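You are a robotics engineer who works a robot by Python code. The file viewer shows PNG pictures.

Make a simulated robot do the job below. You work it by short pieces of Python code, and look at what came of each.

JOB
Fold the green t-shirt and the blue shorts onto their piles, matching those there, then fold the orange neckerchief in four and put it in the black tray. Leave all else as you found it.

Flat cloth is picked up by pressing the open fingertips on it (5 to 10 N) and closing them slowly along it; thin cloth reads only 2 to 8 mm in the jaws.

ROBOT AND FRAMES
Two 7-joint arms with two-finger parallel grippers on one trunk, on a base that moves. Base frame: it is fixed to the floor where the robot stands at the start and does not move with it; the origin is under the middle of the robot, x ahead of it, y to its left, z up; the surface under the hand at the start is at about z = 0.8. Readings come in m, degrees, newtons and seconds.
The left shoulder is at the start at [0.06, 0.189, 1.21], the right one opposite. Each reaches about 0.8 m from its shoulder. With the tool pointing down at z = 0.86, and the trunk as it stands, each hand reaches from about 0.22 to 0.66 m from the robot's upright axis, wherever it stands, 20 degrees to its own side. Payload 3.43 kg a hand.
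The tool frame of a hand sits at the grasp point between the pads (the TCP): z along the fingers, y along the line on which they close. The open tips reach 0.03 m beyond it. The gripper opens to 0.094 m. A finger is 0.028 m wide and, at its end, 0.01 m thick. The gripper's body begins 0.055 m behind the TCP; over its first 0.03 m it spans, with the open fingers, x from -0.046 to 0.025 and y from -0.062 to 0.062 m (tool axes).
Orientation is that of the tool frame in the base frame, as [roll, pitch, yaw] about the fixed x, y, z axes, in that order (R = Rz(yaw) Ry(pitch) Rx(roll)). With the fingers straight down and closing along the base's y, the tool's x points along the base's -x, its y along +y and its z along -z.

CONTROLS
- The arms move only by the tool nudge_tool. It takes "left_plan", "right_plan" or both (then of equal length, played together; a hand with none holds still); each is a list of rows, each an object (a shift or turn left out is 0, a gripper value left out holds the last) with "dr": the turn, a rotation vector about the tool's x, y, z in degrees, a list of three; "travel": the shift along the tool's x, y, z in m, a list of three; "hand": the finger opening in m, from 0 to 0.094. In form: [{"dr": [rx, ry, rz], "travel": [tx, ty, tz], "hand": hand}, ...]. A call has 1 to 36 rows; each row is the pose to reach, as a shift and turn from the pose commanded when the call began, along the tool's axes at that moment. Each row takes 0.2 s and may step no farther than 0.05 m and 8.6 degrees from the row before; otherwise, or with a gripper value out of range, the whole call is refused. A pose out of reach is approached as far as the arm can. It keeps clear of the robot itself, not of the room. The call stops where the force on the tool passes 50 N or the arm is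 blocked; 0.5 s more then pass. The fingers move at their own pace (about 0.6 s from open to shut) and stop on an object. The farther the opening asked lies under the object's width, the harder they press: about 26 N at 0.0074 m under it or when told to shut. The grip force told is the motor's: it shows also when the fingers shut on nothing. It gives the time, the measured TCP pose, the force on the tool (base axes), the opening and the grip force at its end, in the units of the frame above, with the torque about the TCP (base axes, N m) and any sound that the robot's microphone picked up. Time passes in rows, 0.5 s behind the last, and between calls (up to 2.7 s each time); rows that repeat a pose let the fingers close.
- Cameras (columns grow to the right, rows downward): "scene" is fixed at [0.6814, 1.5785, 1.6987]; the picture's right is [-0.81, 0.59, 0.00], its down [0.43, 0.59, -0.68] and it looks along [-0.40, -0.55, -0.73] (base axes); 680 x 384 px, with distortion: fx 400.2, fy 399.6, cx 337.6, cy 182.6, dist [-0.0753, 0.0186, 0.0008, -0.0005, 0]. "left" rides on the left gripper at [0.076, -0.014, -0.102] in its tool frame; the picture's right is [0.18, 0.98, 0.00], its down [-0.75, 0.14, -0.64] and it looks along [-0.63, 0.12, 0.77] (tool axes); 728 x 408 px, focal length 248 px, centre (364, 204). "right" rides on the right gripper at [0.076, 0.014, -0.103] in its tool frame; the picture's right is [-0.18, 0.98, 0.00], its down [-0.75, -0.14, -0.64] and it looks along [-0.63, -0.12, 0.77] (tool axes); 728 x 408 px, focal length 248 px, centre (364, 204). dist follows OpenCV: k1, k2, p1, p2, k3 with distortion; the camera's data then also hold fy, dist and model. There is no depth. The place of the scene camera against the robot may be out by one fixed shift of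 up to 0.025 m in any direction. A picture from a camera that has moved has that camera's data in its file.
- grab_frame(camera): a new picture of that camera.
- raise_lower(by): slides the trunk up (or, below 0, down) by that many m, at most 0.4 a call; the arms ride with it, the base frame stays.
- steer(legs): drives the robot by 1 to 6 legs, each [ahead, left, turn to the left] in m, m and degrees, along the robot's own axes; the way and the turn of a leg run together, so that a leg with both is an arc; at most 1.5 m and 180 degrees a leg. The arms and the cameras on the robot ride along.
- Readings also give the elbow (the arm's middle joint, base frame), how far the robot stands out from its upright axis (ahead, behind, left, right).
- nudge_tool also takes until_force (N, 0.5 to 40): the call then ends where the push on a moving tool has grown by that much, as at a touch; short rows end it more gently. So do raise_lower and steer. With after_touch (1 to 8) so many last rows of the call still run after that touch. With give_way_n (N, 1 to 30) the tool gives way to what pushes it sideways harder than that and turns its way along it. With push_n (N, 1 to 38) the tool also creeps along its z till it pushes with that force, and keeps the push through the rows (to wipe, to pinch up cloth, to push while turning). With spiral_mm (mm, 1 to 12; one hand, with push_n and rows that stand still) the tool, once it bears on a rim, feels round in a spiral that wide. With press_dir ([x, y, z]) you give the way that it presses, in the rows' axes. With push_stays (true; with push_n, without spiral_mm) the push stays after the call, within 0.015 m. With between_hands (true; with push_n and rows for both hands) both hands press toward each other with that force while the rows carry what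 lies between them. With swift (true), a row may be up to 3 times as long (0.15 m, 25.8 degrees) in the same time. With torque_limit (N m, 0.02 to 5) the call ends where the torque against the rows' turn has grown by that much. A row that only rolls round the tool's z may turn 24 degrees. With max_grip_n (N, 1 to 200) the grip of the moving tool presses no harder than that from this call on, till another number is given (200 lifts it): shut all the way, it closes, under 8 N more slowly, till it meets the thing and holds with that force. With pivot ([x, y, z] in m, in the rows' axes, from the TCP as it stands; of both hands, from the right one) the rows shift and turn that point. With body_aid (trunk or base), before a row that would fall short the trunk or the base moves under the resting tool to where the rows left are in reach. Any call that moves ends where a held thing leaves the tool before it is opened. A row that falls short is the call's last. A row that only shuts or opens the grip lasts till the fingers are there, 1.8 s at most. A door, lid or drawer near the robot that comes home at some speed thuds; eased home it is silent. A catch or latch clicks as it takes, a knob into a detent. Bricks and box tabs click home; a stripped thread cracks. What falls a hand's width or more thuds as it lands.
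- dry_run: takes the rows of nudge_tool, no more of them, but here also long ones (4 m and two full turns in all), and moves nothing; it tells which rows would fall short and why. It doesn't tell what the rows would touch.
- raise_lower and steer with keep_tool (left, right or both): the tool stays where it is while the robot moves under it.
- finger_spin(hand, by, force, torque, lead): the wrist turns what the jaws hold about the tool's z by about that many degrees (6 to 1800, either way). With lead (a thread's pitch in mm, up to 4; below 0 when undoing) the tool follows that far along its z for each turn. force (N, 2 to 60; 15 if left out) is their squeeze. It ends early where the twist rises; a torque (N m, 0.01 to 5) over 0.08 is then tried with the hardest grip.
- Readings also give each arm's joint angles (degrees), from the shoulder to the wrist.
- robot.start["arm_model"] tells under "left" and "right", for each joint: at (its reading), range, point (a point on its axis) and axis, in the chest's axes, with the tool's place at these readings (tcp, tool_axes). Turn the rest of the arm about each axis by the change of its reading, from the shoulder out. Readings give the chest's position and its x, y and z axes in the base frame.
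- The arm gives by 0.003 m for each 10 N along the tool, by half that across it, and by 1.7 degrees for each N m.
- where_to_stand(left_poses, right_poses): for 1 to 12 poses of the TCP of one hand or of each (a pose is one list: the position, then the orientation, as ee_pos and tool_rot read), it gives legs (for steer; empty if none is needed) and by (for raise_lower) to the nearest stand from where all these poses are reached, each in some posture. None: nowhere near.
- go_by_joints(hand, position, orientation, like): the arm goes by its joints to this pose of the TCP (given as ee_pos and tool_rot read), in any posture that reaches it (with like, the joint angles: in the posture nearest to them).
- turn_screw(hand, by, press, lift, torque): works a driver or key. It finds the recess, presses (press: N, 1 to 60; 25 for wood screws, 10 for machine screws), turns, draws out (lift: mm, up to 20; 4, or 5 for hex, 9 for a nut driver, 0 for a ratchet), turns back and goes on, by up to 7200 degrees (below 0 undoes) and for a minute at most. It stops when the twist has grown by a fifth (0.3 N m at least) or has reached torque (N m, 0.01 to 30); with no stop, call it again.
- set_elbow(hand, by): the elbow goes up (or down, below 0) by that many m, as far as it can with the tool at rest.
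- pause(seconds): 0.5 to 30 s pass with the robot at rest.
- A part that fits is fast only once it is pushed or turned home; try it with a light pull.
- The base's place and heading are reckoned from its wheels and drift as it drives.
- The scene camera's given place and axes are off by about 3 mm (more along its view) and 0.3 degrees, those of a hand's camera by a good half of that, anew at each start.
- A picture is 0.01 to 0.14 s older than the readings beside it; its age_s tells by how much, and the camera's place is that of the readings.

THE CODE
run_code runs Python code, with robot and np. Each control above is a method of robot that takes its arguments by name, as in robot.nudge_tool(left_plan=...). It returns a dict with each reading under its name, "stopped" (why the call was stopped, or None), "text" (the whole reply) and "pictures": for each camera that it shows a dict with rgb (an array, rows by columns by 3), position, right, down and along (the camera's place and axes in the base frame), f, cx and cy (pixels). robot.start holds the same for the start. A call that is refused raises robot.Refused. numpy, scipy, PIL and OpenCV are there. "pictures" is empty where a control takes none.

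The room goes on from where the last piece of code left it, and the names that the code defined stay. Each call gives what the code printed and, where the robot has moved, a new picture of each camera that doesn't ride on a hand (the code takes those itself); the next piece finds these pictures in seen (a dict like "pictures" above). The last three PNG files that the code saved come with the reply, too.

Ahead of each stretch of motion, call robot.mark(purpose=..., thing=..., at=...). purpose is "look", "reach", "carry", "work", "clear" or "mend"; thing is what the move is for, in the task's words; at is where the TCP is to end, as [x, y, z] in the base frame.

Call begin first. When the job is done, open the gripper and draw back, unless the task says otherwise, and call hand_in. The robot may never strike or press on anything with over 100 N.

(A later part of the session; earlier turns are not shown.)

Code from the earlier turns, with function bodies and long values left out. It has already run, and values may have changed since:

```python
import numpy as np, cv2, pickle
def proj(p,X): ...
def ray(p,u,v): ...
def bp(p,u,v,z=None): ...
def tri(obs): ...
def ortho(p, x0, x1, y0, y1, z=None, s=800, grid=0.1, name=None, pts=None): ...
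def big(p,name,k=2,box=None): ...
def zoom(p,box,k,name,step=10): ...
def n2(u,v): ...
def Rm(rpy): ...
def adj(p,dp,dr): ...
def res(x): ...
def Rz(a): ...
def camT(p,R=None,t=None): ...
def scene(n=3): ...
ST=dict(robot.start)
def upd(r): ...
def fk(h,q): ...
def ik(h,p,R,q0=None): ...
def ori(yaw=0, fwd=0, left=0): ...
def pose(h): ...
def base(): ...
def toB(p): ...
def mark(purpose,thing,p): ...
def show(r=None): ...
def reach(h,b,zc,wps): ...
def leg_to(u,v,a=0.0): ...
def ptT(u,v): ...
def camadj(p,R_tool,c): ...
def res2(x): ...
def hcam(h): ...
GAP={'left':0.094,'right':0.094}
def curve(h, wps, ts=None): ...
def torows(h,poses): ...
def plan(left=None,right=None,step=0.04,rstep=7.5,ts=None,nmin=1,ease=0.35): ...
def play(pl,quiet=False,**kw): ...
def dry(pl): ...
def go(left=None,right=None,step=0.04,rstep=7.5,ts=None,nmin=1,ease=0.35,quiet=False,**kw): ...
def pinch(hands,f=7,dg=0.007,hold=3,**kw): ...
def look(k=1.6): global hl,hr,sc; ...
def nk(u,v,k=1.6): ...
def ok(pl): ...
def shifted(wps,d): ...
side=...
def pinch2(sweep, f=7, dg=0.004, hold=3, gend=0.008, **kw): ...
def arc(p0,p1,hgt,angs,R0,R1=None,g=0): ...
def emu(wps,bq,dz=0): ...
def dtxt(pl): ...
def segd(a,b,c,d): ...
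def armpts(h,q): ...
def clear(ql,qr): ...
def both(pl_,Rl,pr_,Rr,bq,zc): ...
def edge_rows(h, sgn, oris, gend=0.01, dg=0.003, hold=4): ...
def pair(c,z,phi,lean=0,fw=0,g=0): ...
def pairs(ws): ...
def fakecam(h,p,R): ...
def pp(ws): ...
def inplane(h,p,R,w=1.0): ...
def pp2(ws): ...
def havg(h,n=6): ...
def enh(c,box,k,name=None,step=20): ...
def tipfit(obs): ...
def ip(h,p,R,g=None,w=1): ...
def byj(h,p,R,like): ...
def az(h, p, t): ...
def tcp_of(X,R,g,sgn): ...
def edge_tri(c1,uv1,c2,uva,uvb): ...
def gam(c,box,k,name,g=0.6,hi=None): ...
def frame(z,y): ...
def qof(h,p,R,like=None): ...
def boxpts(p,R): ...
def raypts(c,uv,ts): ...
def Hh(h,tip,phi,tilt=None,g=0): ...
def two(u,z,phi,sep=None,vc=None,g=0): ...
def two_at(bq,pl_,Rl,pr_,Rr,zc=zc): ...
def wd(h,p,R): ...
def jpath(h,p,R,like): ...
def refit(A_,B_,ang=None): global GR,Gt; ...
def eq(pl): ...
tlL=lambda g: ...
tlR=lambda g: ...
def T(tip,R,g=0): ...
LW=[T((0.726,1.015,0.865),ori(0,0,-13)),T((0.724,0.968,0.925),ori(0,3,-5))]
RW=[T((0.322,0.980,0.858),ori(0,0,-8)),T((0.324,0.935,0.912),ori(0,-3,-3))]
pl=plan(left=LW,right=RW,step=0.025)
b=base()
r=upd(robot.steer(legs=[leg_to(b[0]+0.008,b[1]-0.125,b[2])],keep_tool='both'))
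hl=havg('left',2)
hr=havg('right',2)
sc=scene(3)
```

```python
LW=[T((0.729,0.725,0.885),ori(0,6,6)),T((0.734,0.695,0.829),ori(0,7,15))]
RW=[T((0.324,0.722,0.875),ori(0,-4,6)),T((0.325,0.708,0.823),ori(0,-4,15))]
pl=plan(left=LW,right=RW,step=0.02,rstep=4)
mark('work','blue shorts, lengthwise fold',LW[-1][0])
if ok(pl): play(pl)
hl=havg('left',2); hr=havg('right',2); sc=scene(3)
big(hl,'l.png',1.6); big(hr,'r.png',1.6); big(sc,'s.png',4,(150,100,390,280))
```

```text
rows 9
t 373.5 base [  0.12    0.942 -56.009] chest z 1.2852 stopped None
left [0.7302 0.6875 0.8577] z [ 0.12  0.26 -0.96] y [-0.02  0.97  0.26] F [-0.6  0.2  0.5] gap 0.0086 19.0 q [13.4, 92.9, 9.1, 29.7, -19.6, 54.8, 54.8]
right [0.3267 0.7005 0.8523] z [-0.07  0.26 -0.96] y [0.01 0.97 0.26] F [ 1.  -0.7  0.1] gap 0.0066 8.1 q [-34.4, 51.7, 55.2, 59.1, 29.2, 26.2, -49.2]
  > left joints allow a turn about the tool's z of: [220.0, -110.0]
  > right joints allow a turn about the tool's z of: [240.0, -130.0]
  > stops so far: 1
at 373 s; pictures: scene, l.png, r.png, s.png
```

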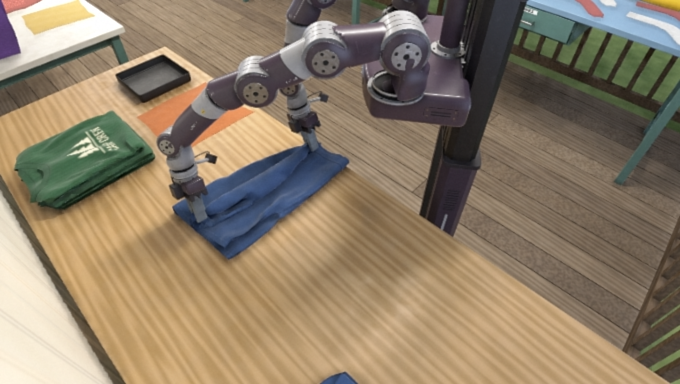

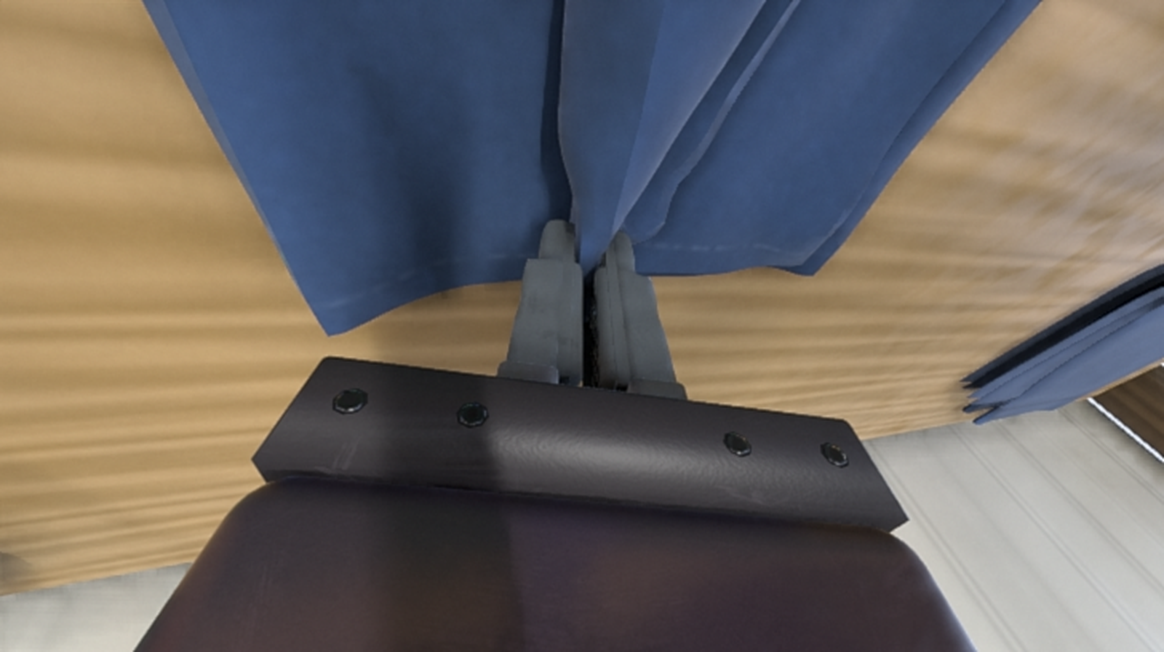

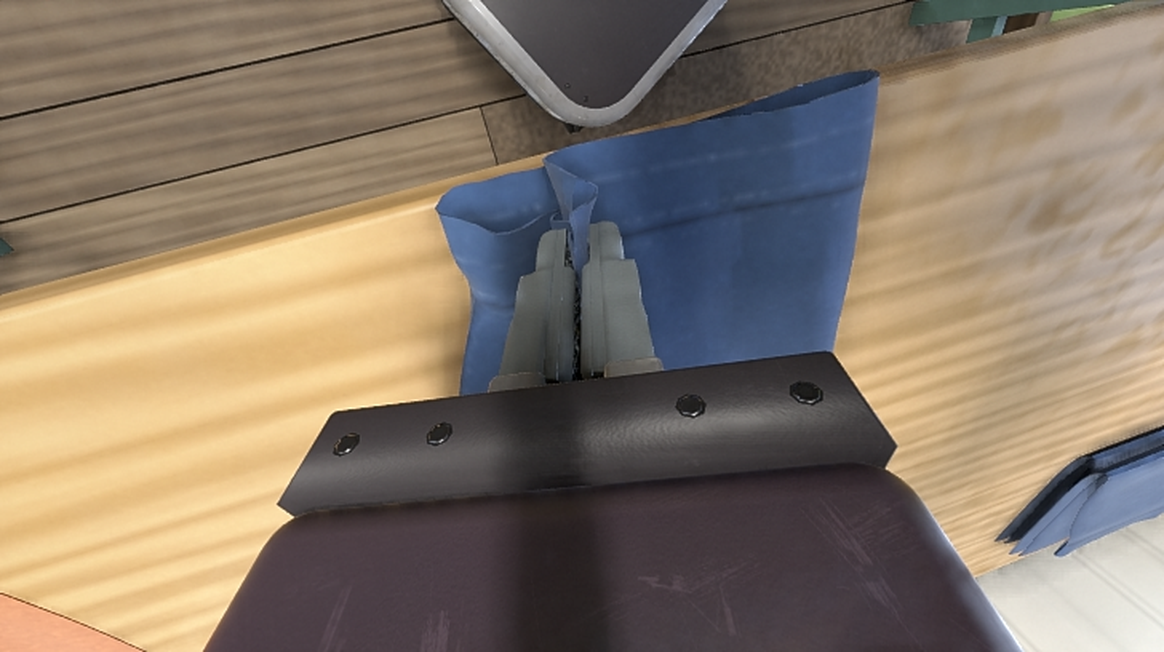

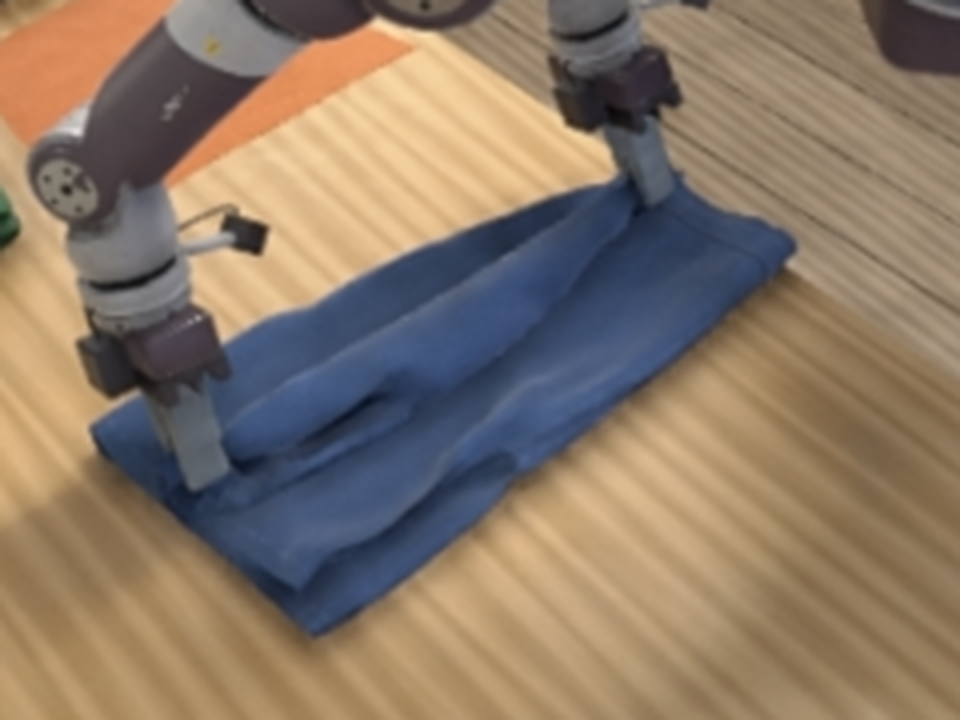

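```python
def X(tipc,R,g,sgn=1): return (tcp_of(tipc,R,g,sgn),R,g)
pL,RL=pose('left'); pR,RR=pose('right')
LW=[X((0.735,0.698,0.827),ori(0,9,6),0.028),X((0.735,0.655,0.824),ori(0,12,-4),0.03),X((0.735,0.64,0.86),ori(0,12,-4),0.035),X((0.72,0.69,0.93),ori(0,8,0),0.045)]
RW=[X((0.325,0.712,0.822),ori(0,-4,8),0.026),X((0.325,0.668,0.819),ori(0,-4,0),0.028),X((0.325,0.655,0.855),ori(0,-4,0),0.035),X((0.33,0.70,0.93),ori(0,-4,0),0.045)]
pl=plan(left=LW,right=RW,step=0.025,rstep=4,ts=[0.22,0.55,0.73,1],ease=0.1)
pl={'left':[(pL,RL,0.024)]+[(p,R,max(g,0.025)) for p,R,g in pl['left']],'right':[(pR,RR,0.022)]+[(p,R,max(g,0.024)) for p,R,g in pl['right']]}
mark('clear','blue shorts',LW[-1][0])
if ok(pl): play(pl)
hl=havg('left',3); hr=havg('right',3); sc=scene(3)
big(hl,'l.png',2); big(hr,'r.png',1.6); big(sc,'s.png',4,(150,100,390,280))
```

```text
rows 16
t 378.2 base [  0.12    0.942 -56.009] chest z 1.2852 stopped None
left [0.7154 0.6686 0.9602] z [ 0.14 -0.   -0.99] y [-0.  1. -0.] F [-0.2  0.4  0.4] gap 0.0447 0.0 q [14.9, 57.5, 27.2, 55.5, -9.3, 33.9, 48.6]
right [0.332  0.6774 0.9593] z [-0.07 -0.   -1.  ] y [ 0.  1. -0.] F [-0.3 -0.4 -0.6] gap 0.0449 0.2 q [-39.2, 31.2, 50.0, 80.8, -3.3, 21.8, -13.5]
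  > left joints allow a turn about the tool's z of: [220.0, -120.0]
  > right joints allow a turn about the tool's z of: [180.0, -160.0]
  > stops so far: 1
at 378 s; pictures: scene, l.png, r.png, s.png
```

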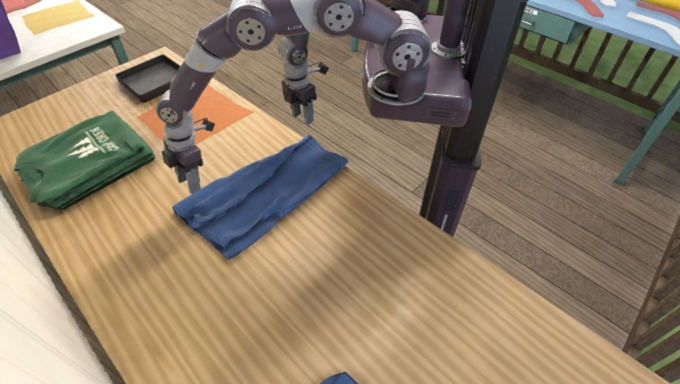

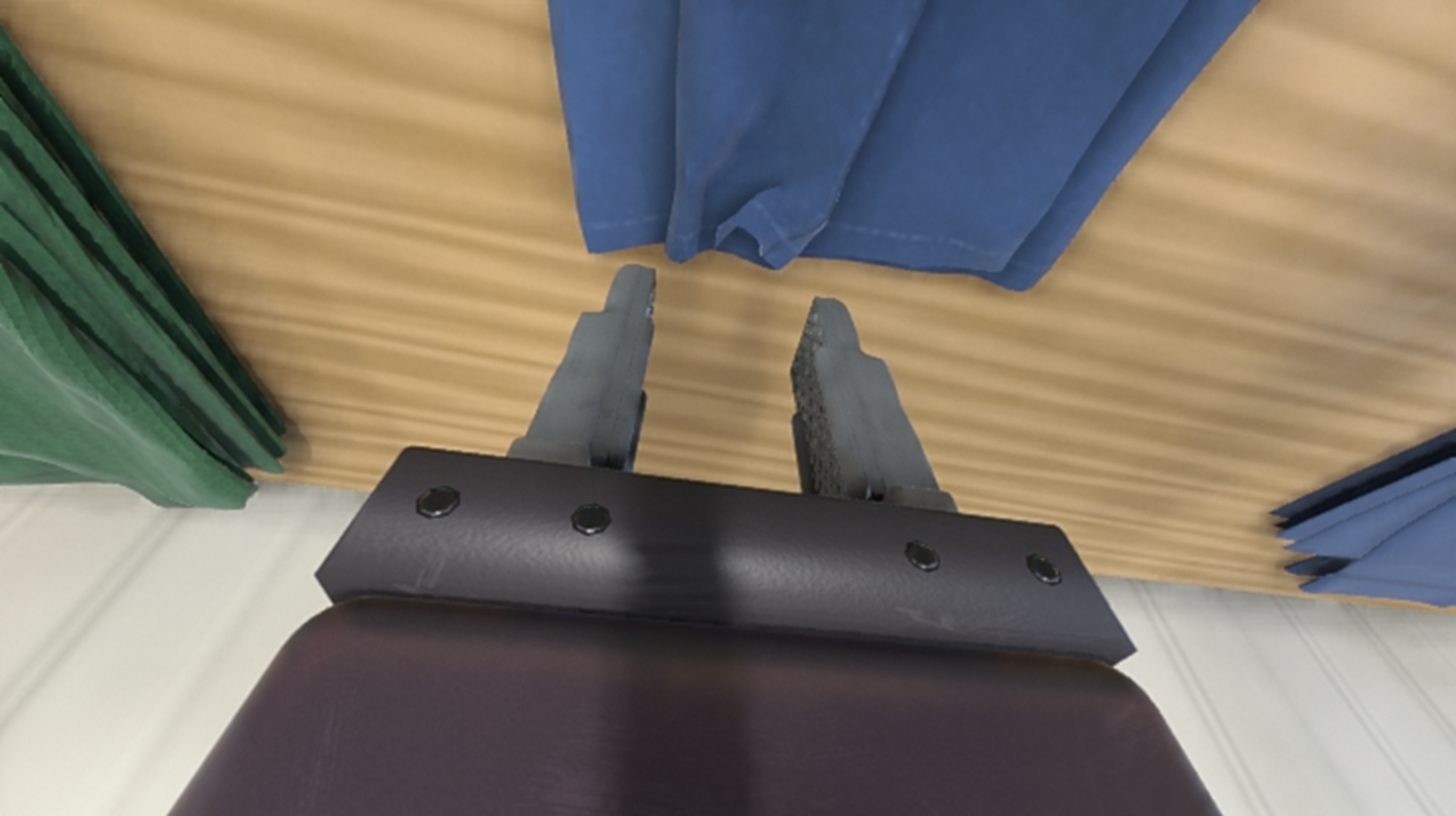

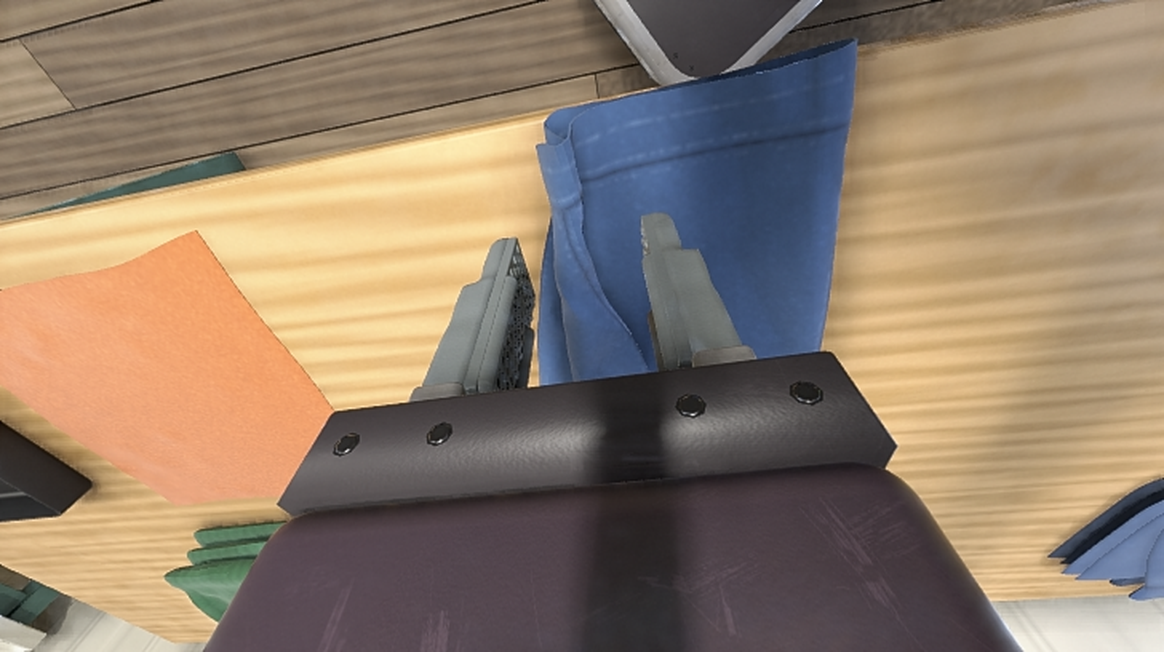

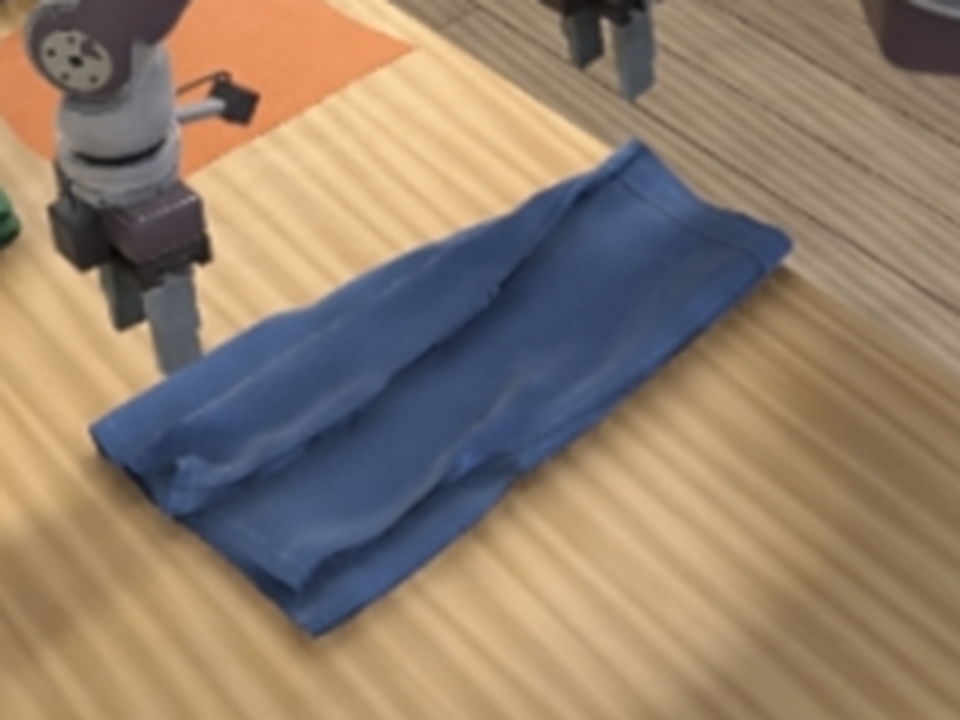

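```python
side([ortho(hl,0.58,0.82,0.53,0.90,z=0.825,s=1800,grid=0.05),ortho(hr,0.26,0.5,0.53,0.90,z=0.822,s=1800,grid=0.05)],'a.png')
sc=scene(6); ortho(sc,0.25,0.85,0.5,0.95,z=0.822,s=1600,name='o.png',grid=0.05)
gam(hl,(260,0,480,145),6,'b.png',0.9,170)
```

```text
at 378 s; pictures: a.png, o.png, b.png
```

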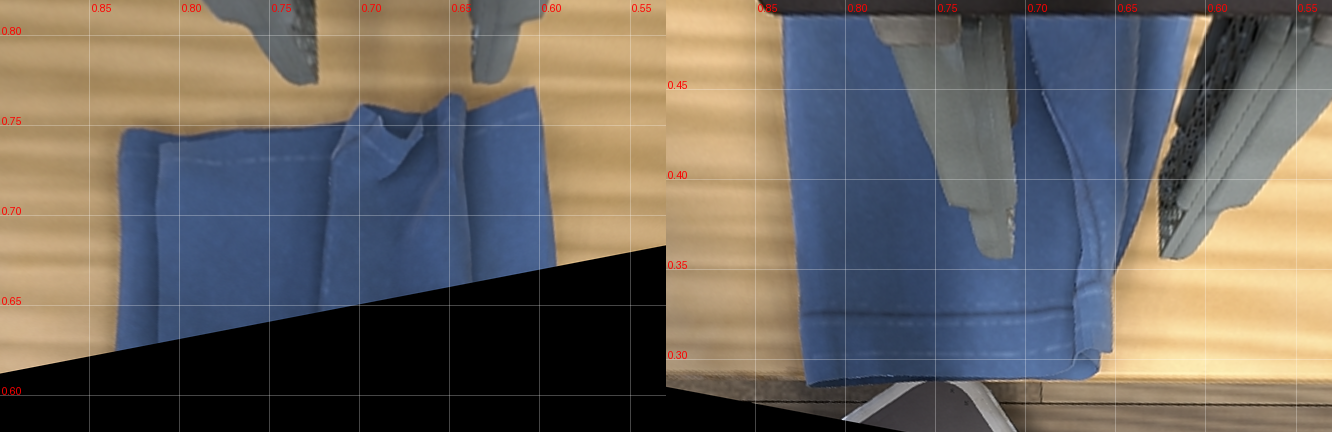

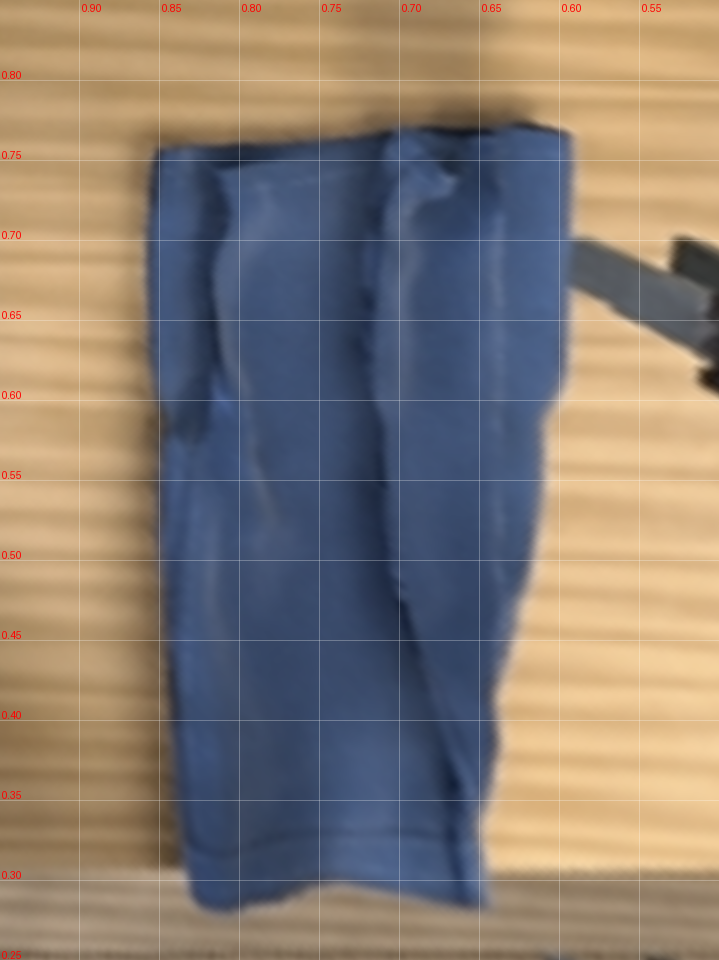

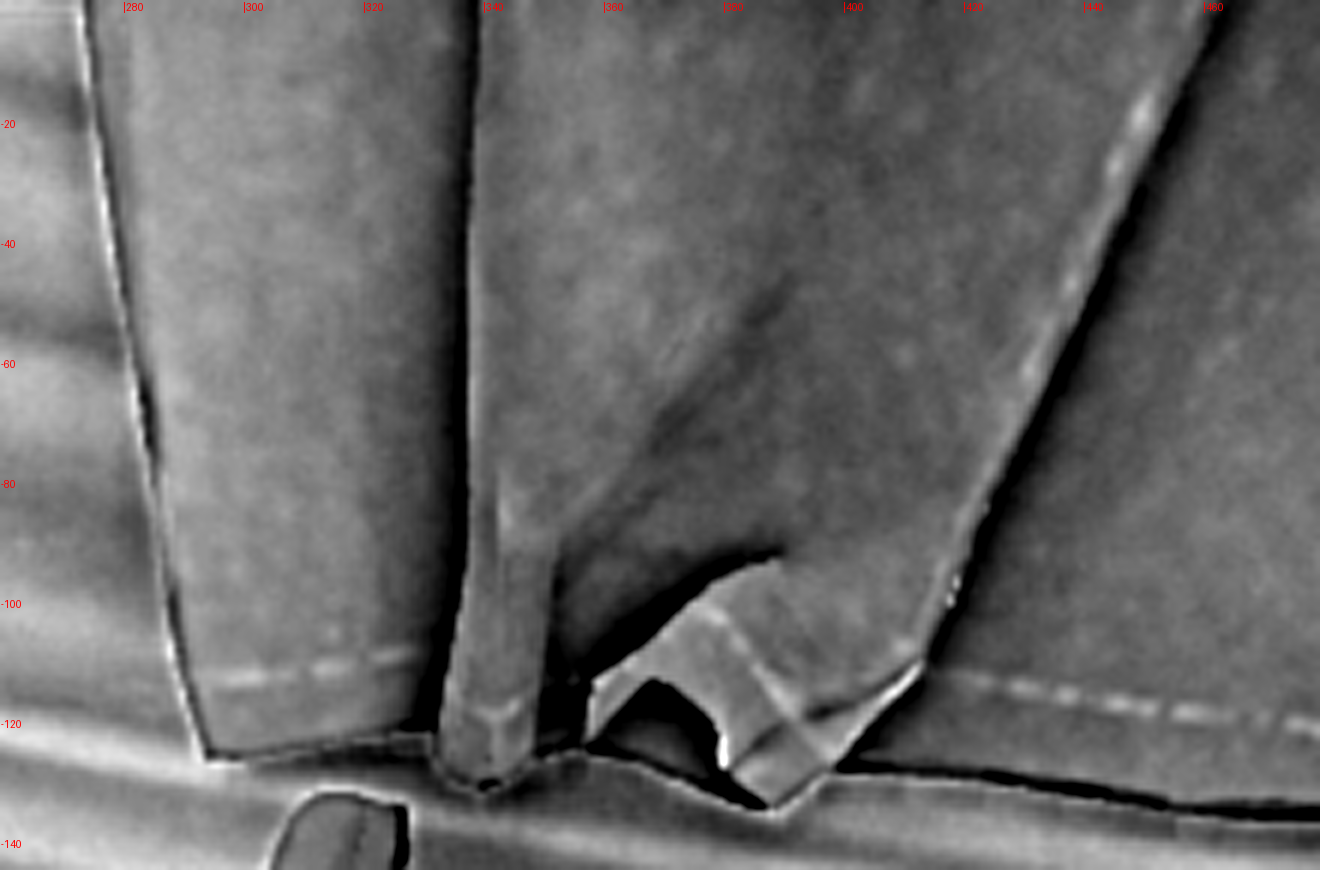

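```python
tL=np.array([0.635,0.692,0.853])
mark('reach','blue shorts, flap',tL)
pl=plan(left=[(tL+[0.01,-0.002,0.04],ori(0,1,0),0.033),(tL,ori(0,0,0),0.033)],step=0.03,ease=0.7)
if ok(pl):
    play(pl); hl=havg('left',2); big(hl,'l.png',3,(200,20,530,240))
```

```text
rows 8
t 380.8 base [  0.12    0.942 -56.009] chest z 1.289 stopped None
left [0.6354 0.6914 0.8529] z [ 0.  0. -1.] y [0. 1. 0.] F [0.4 0.4 0.5] gap 0.0326 0.0 q [12.6, 68.1, 29.9, 57.9, -0.7, 24.0, 43.9]
right [0.3319 0.6776 0.9593] z [-0.07 -0.   -1.  ] y [ 0.  1. -0.] F [-0.2 -0.3 -0.4] gap 0.0449 0.1 q [-39.2, 31.2, 51.5, 79.1, -3.3, 21.9, -13.5]
  > left joints allow a turn about the tool's z of: [210.0, -130.0]
  > stops so far: 1
at 381 s; pictures: scene, l.png
```

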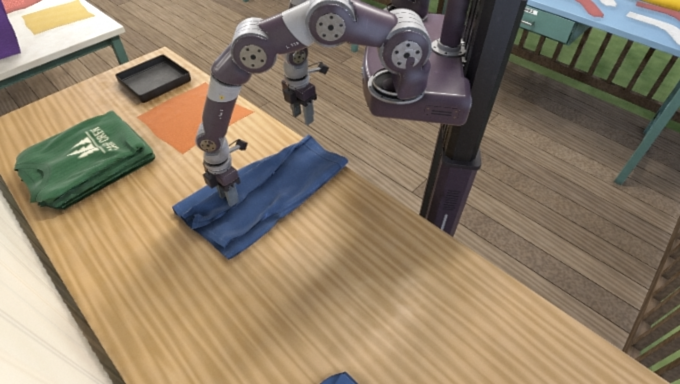

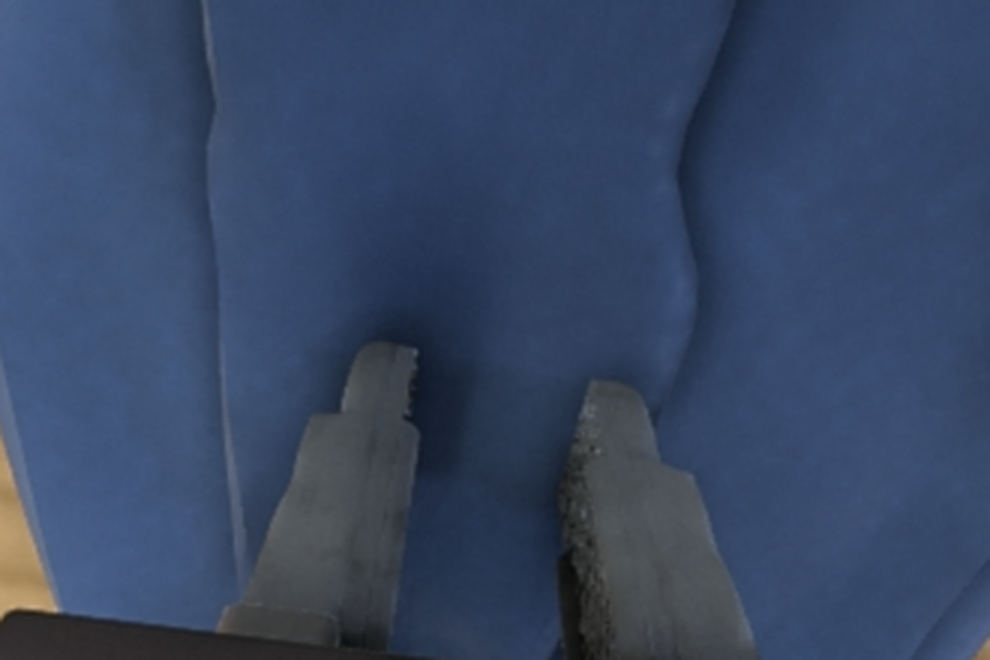

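```python
pinch(['left'],f=5.5,dg=0.006,hold=4)
mark('work','blue shorts, flap',(0.635,0.59,0.85))
pl=plan(left=[T((0.635,0.682,0.848),ori(0,0,0)),T((0.635,0.652,0.868),ori(0,3,0))],step=0.02)
if ST['left_finger_gap']>0.001 and ok(pl): play(pl)
hl=havg('left',2); sc=scene(3); big(hl,'l.png',2); big(sc,'s.png',4,(150,100,390,280))
```

```text
t 384.4 base [  0.12    0.942 -56.009] chest z 1.2891 stopped None
left [0.6359 0.691  0.8396] z [-0.  0. -1.] y [0. 1. 0.] F [-1.2 -0.2  5.7] gap 0.0 15.9 q [12.9, 71.4, 28.9, 55.4, 0.1, 24.5, 42.8]
right [0.3315 0.6775 0.9594] z [-0.07 -0.   -1.  ] y [ 0.  1. -0.] F [-0.2 -0.3 -0.3] gap 0.0449 0.1 q [-39.1, 31.2, 51.5, 79.1, -3.3, 21.9, -13.6]
  > left joints allow a turn about the tool's z of: [210.0, -130.0]
  > stops so far: 1
at 384 s; pictures: scene, l.png, s.png
```

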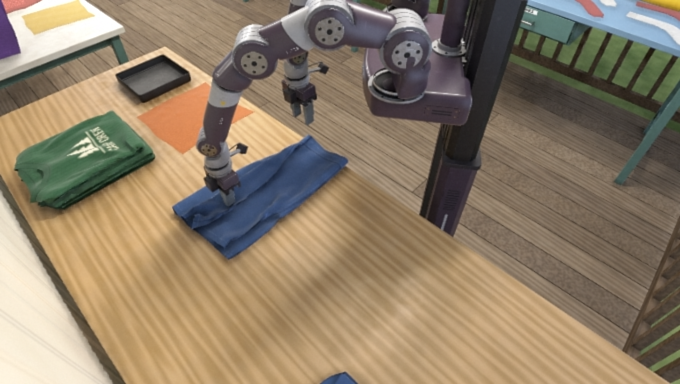

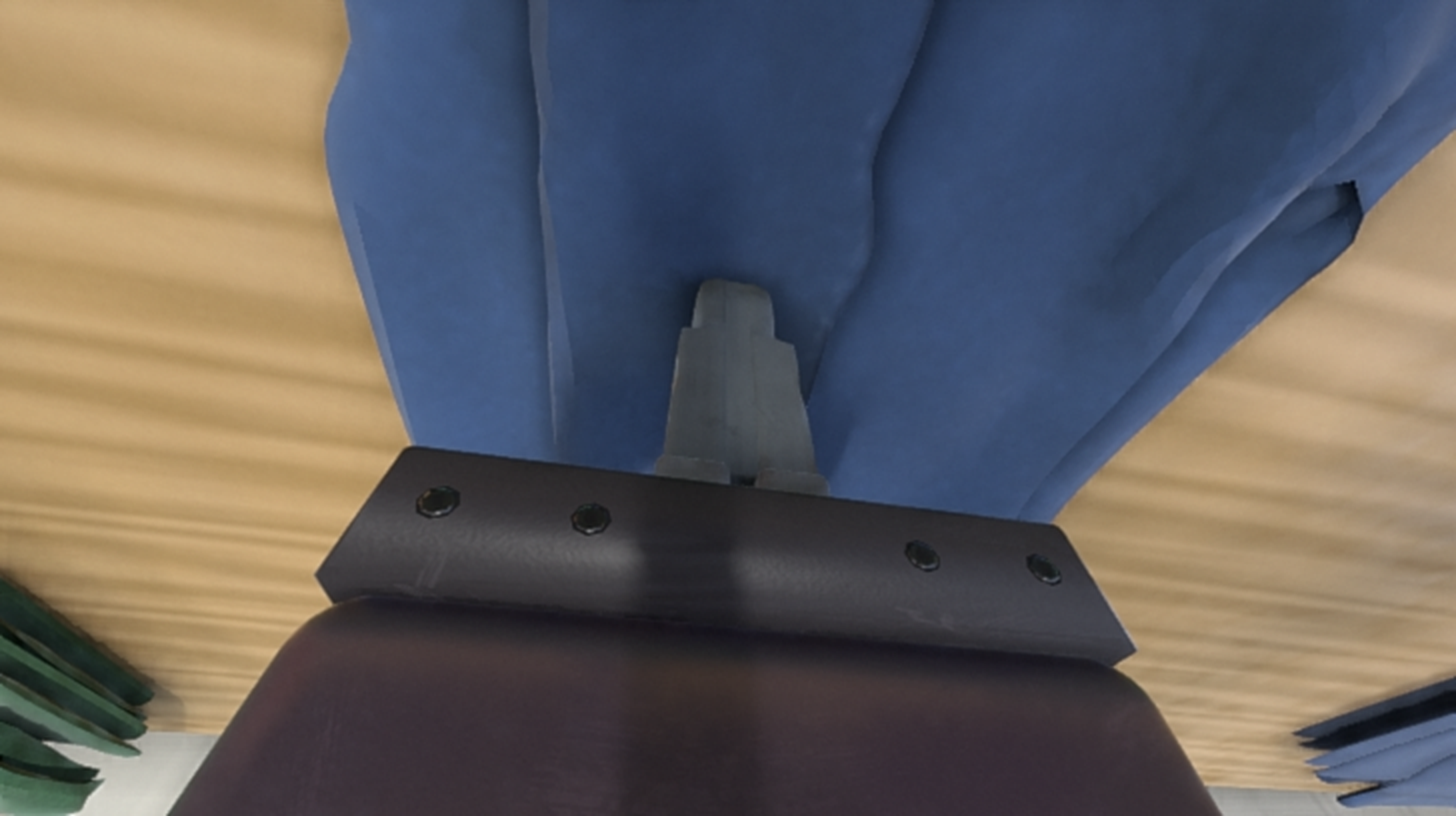

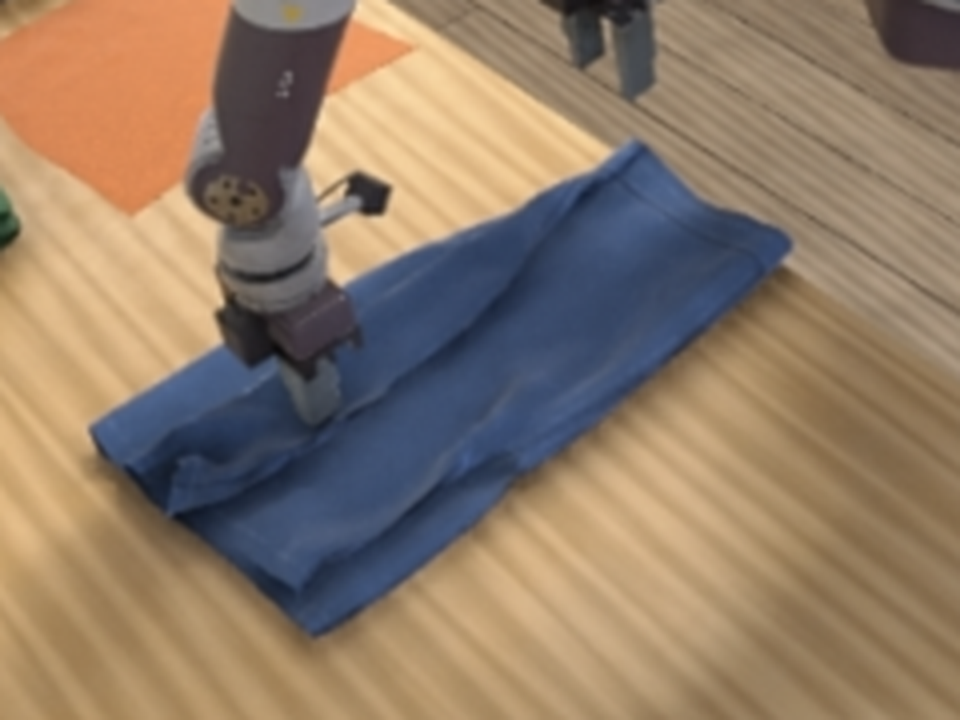

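```python
mark('mend','blue shorts, flap',(0.635,0.68,0.843))
R6=ori(0,0,5.5)
pl=plan(left=[(np.array([0.636,0.693,0.862]),ori(0,0,2),0.035),X((0.636,0.672,0.828),R6,0.054,-1),X((0.636,0.672,0.8125),R6,0.054,-1)],step=0.015,ts=[0.3,0.65,1],nmin=7)
if ok(pl):
    play(pl); hl=havg('left',2); big(hl,'l.png',3,(200,20,530,240))
```

```text
rows 7
t 386.2 base [  0.12    0.942 -56.009] chest z 1.2891 stopped None
left [0.6354 0.6967 0.8439] z [ 0.    0.09 -1.  ] y [0.   1.   0.09] F [-0.6  0.2  1.8] gap 0.0541 0.5 q [11.4, 72.1, 27.5, 54.4, -8.1, 29.7, 51.5]
right [0.3317 0.6776 0.9594] z [-0.07 -0.   -1.  ] y [ 0.  1. -0.] F [-0.2 -0.3 -0.4] gap 0.0449 0.2 q [-39.2, 31.2, 51.5, 79.1, -3.3, 21.9, -13.5]
  > left joints allow a turn about the tool's z of: [220.0, -120.0]
  > stops so far: 1
at 386 s; pictures: scene, l.png
```

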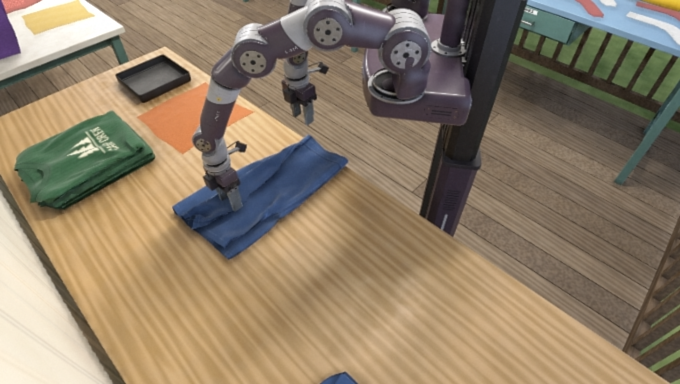

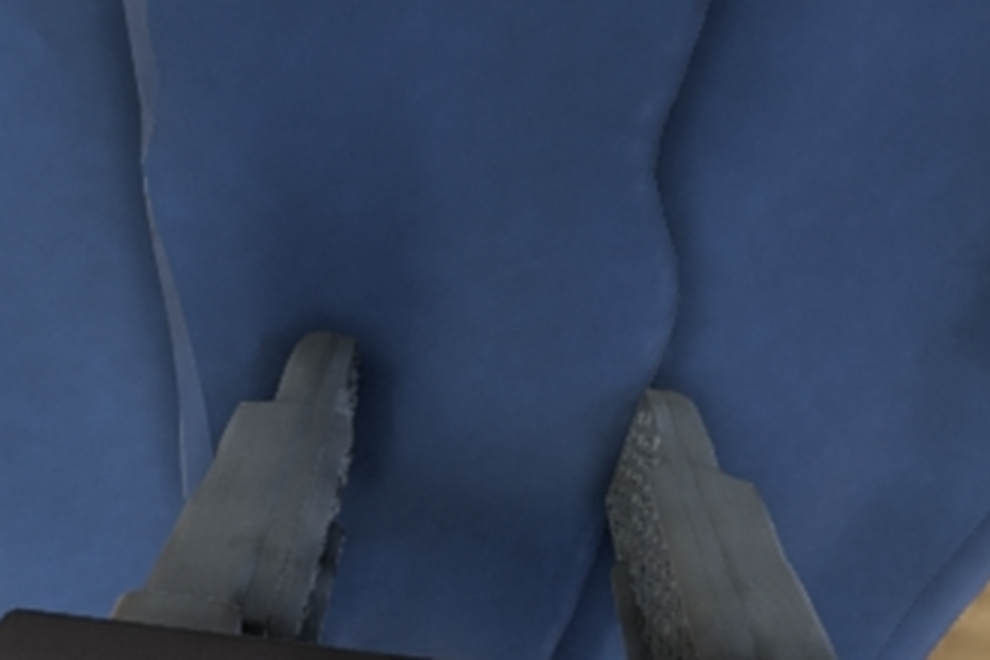

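```python
tl=lambda g: min(7,np.degrees(np.arcsin(0.0025/(g+0.01))))
p,R=pose('left'); Xi=p+R@[0,-GAP['left']/2,0.03]
rows=[X(Xi+[0,0.003,0.001],ori(0,0,4),0.057,-1),X(Xi+[0,0.003,0],ori(0,0,2.2),0.057,-1)]
for g in np.arange(0.054,0.011,-0.0032): rows.append(X(Xi+[0,0.003,0],ori(0,0,tl(g)),g,-1))
rows+=[X(Xi+[0,0.003,0],ori(0,0,7),0.008,-1)[:2]+(0,)]*3
pl={'left':rows}
if ok(pl):
    play(pl,push_n=4); hl=havg('left',2); big(hl,'l.png',3,(200,20,530,240))
```

```text
rows 19
t 390.2 base [  0.12    0.942 -55.909] chest z 1.289 stopped None
left [0.6351 0.677  0.8407] z [-0.    0.13 -0.99] y [0.   0.99 0.13] F [-0.4  2.6  4.8] gap 0.0051 6.6 q [9.1, 77.4, 23.1, 49.0, -8.5, 36.1, 53.7]
right [0.3317 0.6777 0.9594] z [-0.07 -0.   -1.  ] y [ 0.  1. -0.] F [-0.3 -0.2 -0.4] gap 0.0449 0.0 q [-39.1, 31.2, 51.5, 79.1, -3.3, 22.0, -13.6]
  > left joints allow a turn about the tool's z of: [220.0, -120.0]
  > stops so far: 1
at 390 s; pictures: scene, l.png
```

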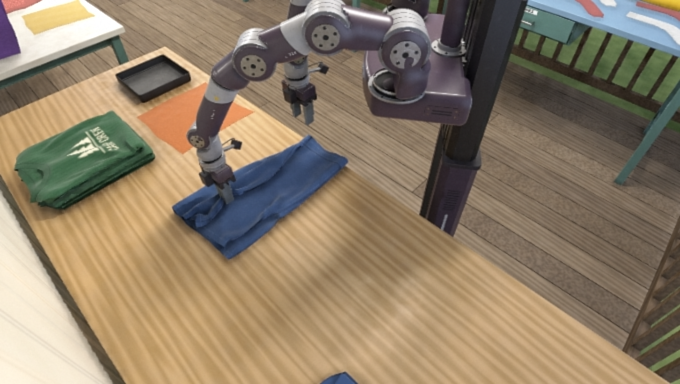

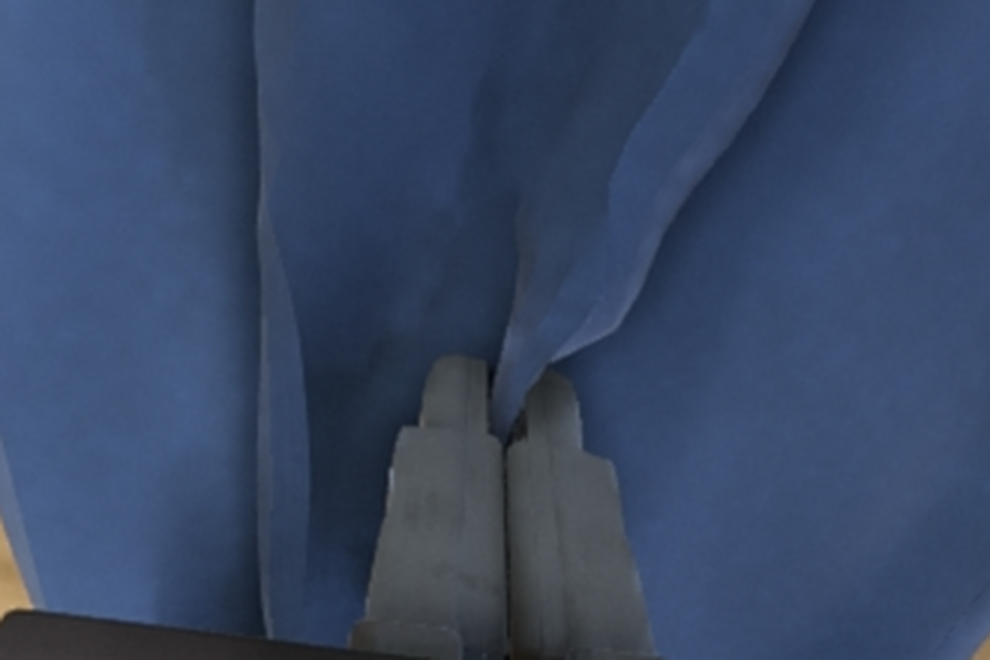

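```python
mark('mend','blue shorts, flap',(0.635,0.595,0.85))
pl=plan(left=[T((0.635,0.672,0.85),ori(0,1,5)),T((0.635,0.635,0.885),ori(0,5,2)),T((0.635,0.603,0.858),ori(0,8,2)),T((0.635,0.595,0.822),ori(0,9,2))],step=0.02)
if ok(pl): play(pl)
hl=havg('left',2); sc=scene(3); big(hl,'l.png',2); big(sc,'s.png',4,(150,100,390,280))
```

```text
rows 13
t 393.2 base [  0.12    0.942 -56.009] chest z 1.289 stopped None
left [0.631  0.5925 0.8508] z [ 0.16  0.03 -0.99] y [-0.01  1.    0.03] F [-0.3  0.2  0.4] gap 0.0044 5.0 q [1.0, 81.5, 19.6, 41.5, -15.1, 34.7, 67.6]
right [0.3317 0.6774 0.9594] z [-0.07 -0.   -1.  ] y [ 0.  1. -0.] F [-0.3 -0.  -0.5] gap 0.0449 0.0 q [-39.2, 31.1, 51.6, 79.2, -3.4, 21.9, -13.5]
  > left joints allow a turn about the tool's z of: [240.0, -100.0]
  > stops so far: 1
at 394 s; pictures: scene, l.png, s.png
```

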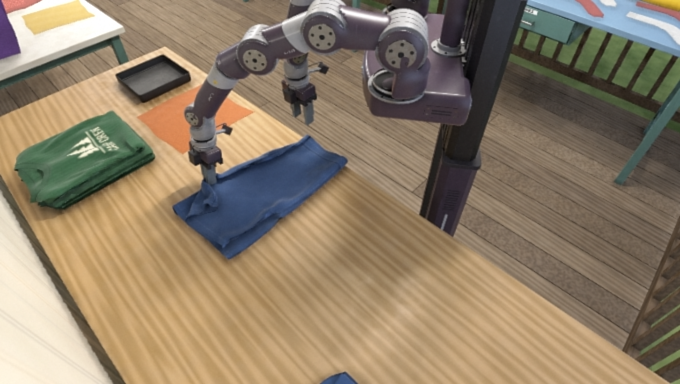

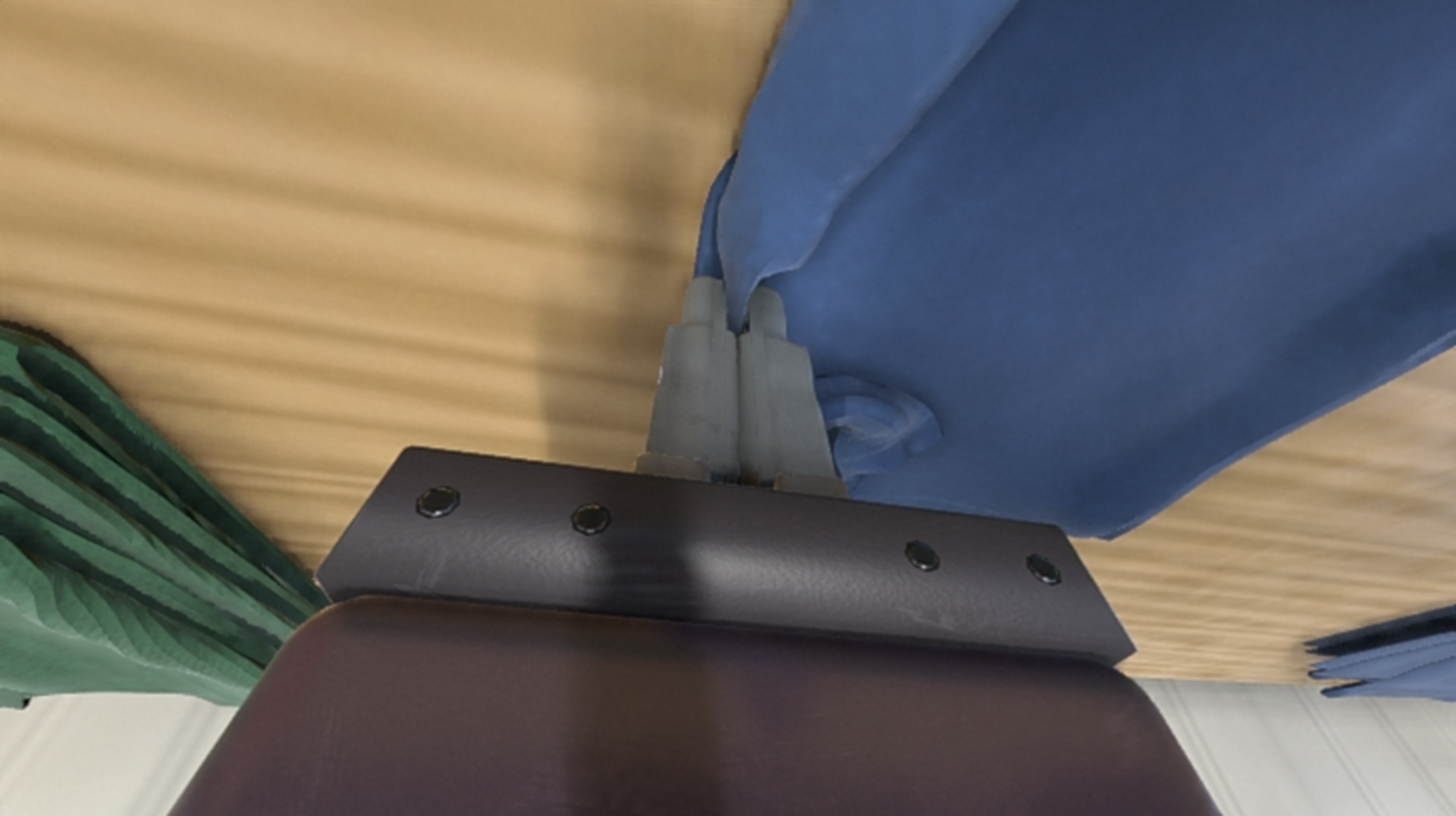

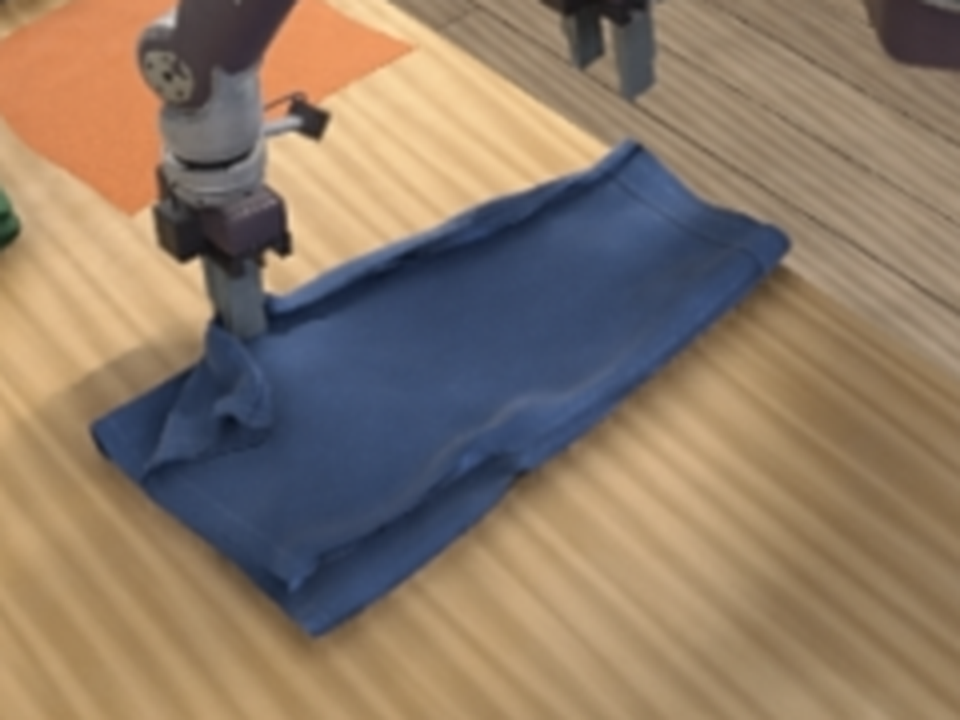

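```python
p,R=pose('left')
LW=[X((0.635,0.60,0.817),ori(0,10,-2),0.026),X((0.635,0.555,0.8125),ori(0,12,-7),0.028),X((0.638,0.548,0.85),ori(0,12,-7),0.035),T((0.69,0.63,0.925),ori(0,10,-3),0.05)]
pl=plan(left=LW,step=0.025,rstep=5,ts=[0.2,0.5,0.68,1],ease=0.1)
pl={'left':[(p,R,0.022)]+[(p_,R_,max(g,0.025)) for p_,R_,g in pl['left']]}
mark('clear','blue shorts, flap',LW[-1][0])
if ok(pl): play(pl)
hl=havg('left',3); hr=havg('right',3); sc=scene(4); big(hl,'l.png',2); big(sc,'s.png',4,(150,100,390,280)); big(hr,'r.png',1.6)
```

```text
rows 24
t 403.6 base [  0.12    0.942 -56.009] chest z 1.289 stopped None
left [0.6852 0.6329 0.9546] z [ 0.18 -0.06 -0.98] y [ 0.01  1.   -0.06] F [-0.   0.5  0.4] gap 0.0484 0.1 q [9.8, 57.7, 27.0, 58.9, -10.9, 27.2, 54.9]
right [0.3319 0.6778 0.9594] z [-0.07 -0.   -1.  ] y [ 0.  1. -0.] F [-0.3 -0.1 -0.4] gap 0.0449 0.0 q [-39.2, 31.2, 51.5, 79.1, -3.3, 21.9, -13.6]
  > left joints allow a turn about the tool's z of: [220.0, -120.0]
  > stops so far: 1
at 404 s; pictures: scene, l.png, s.png, r.png
```

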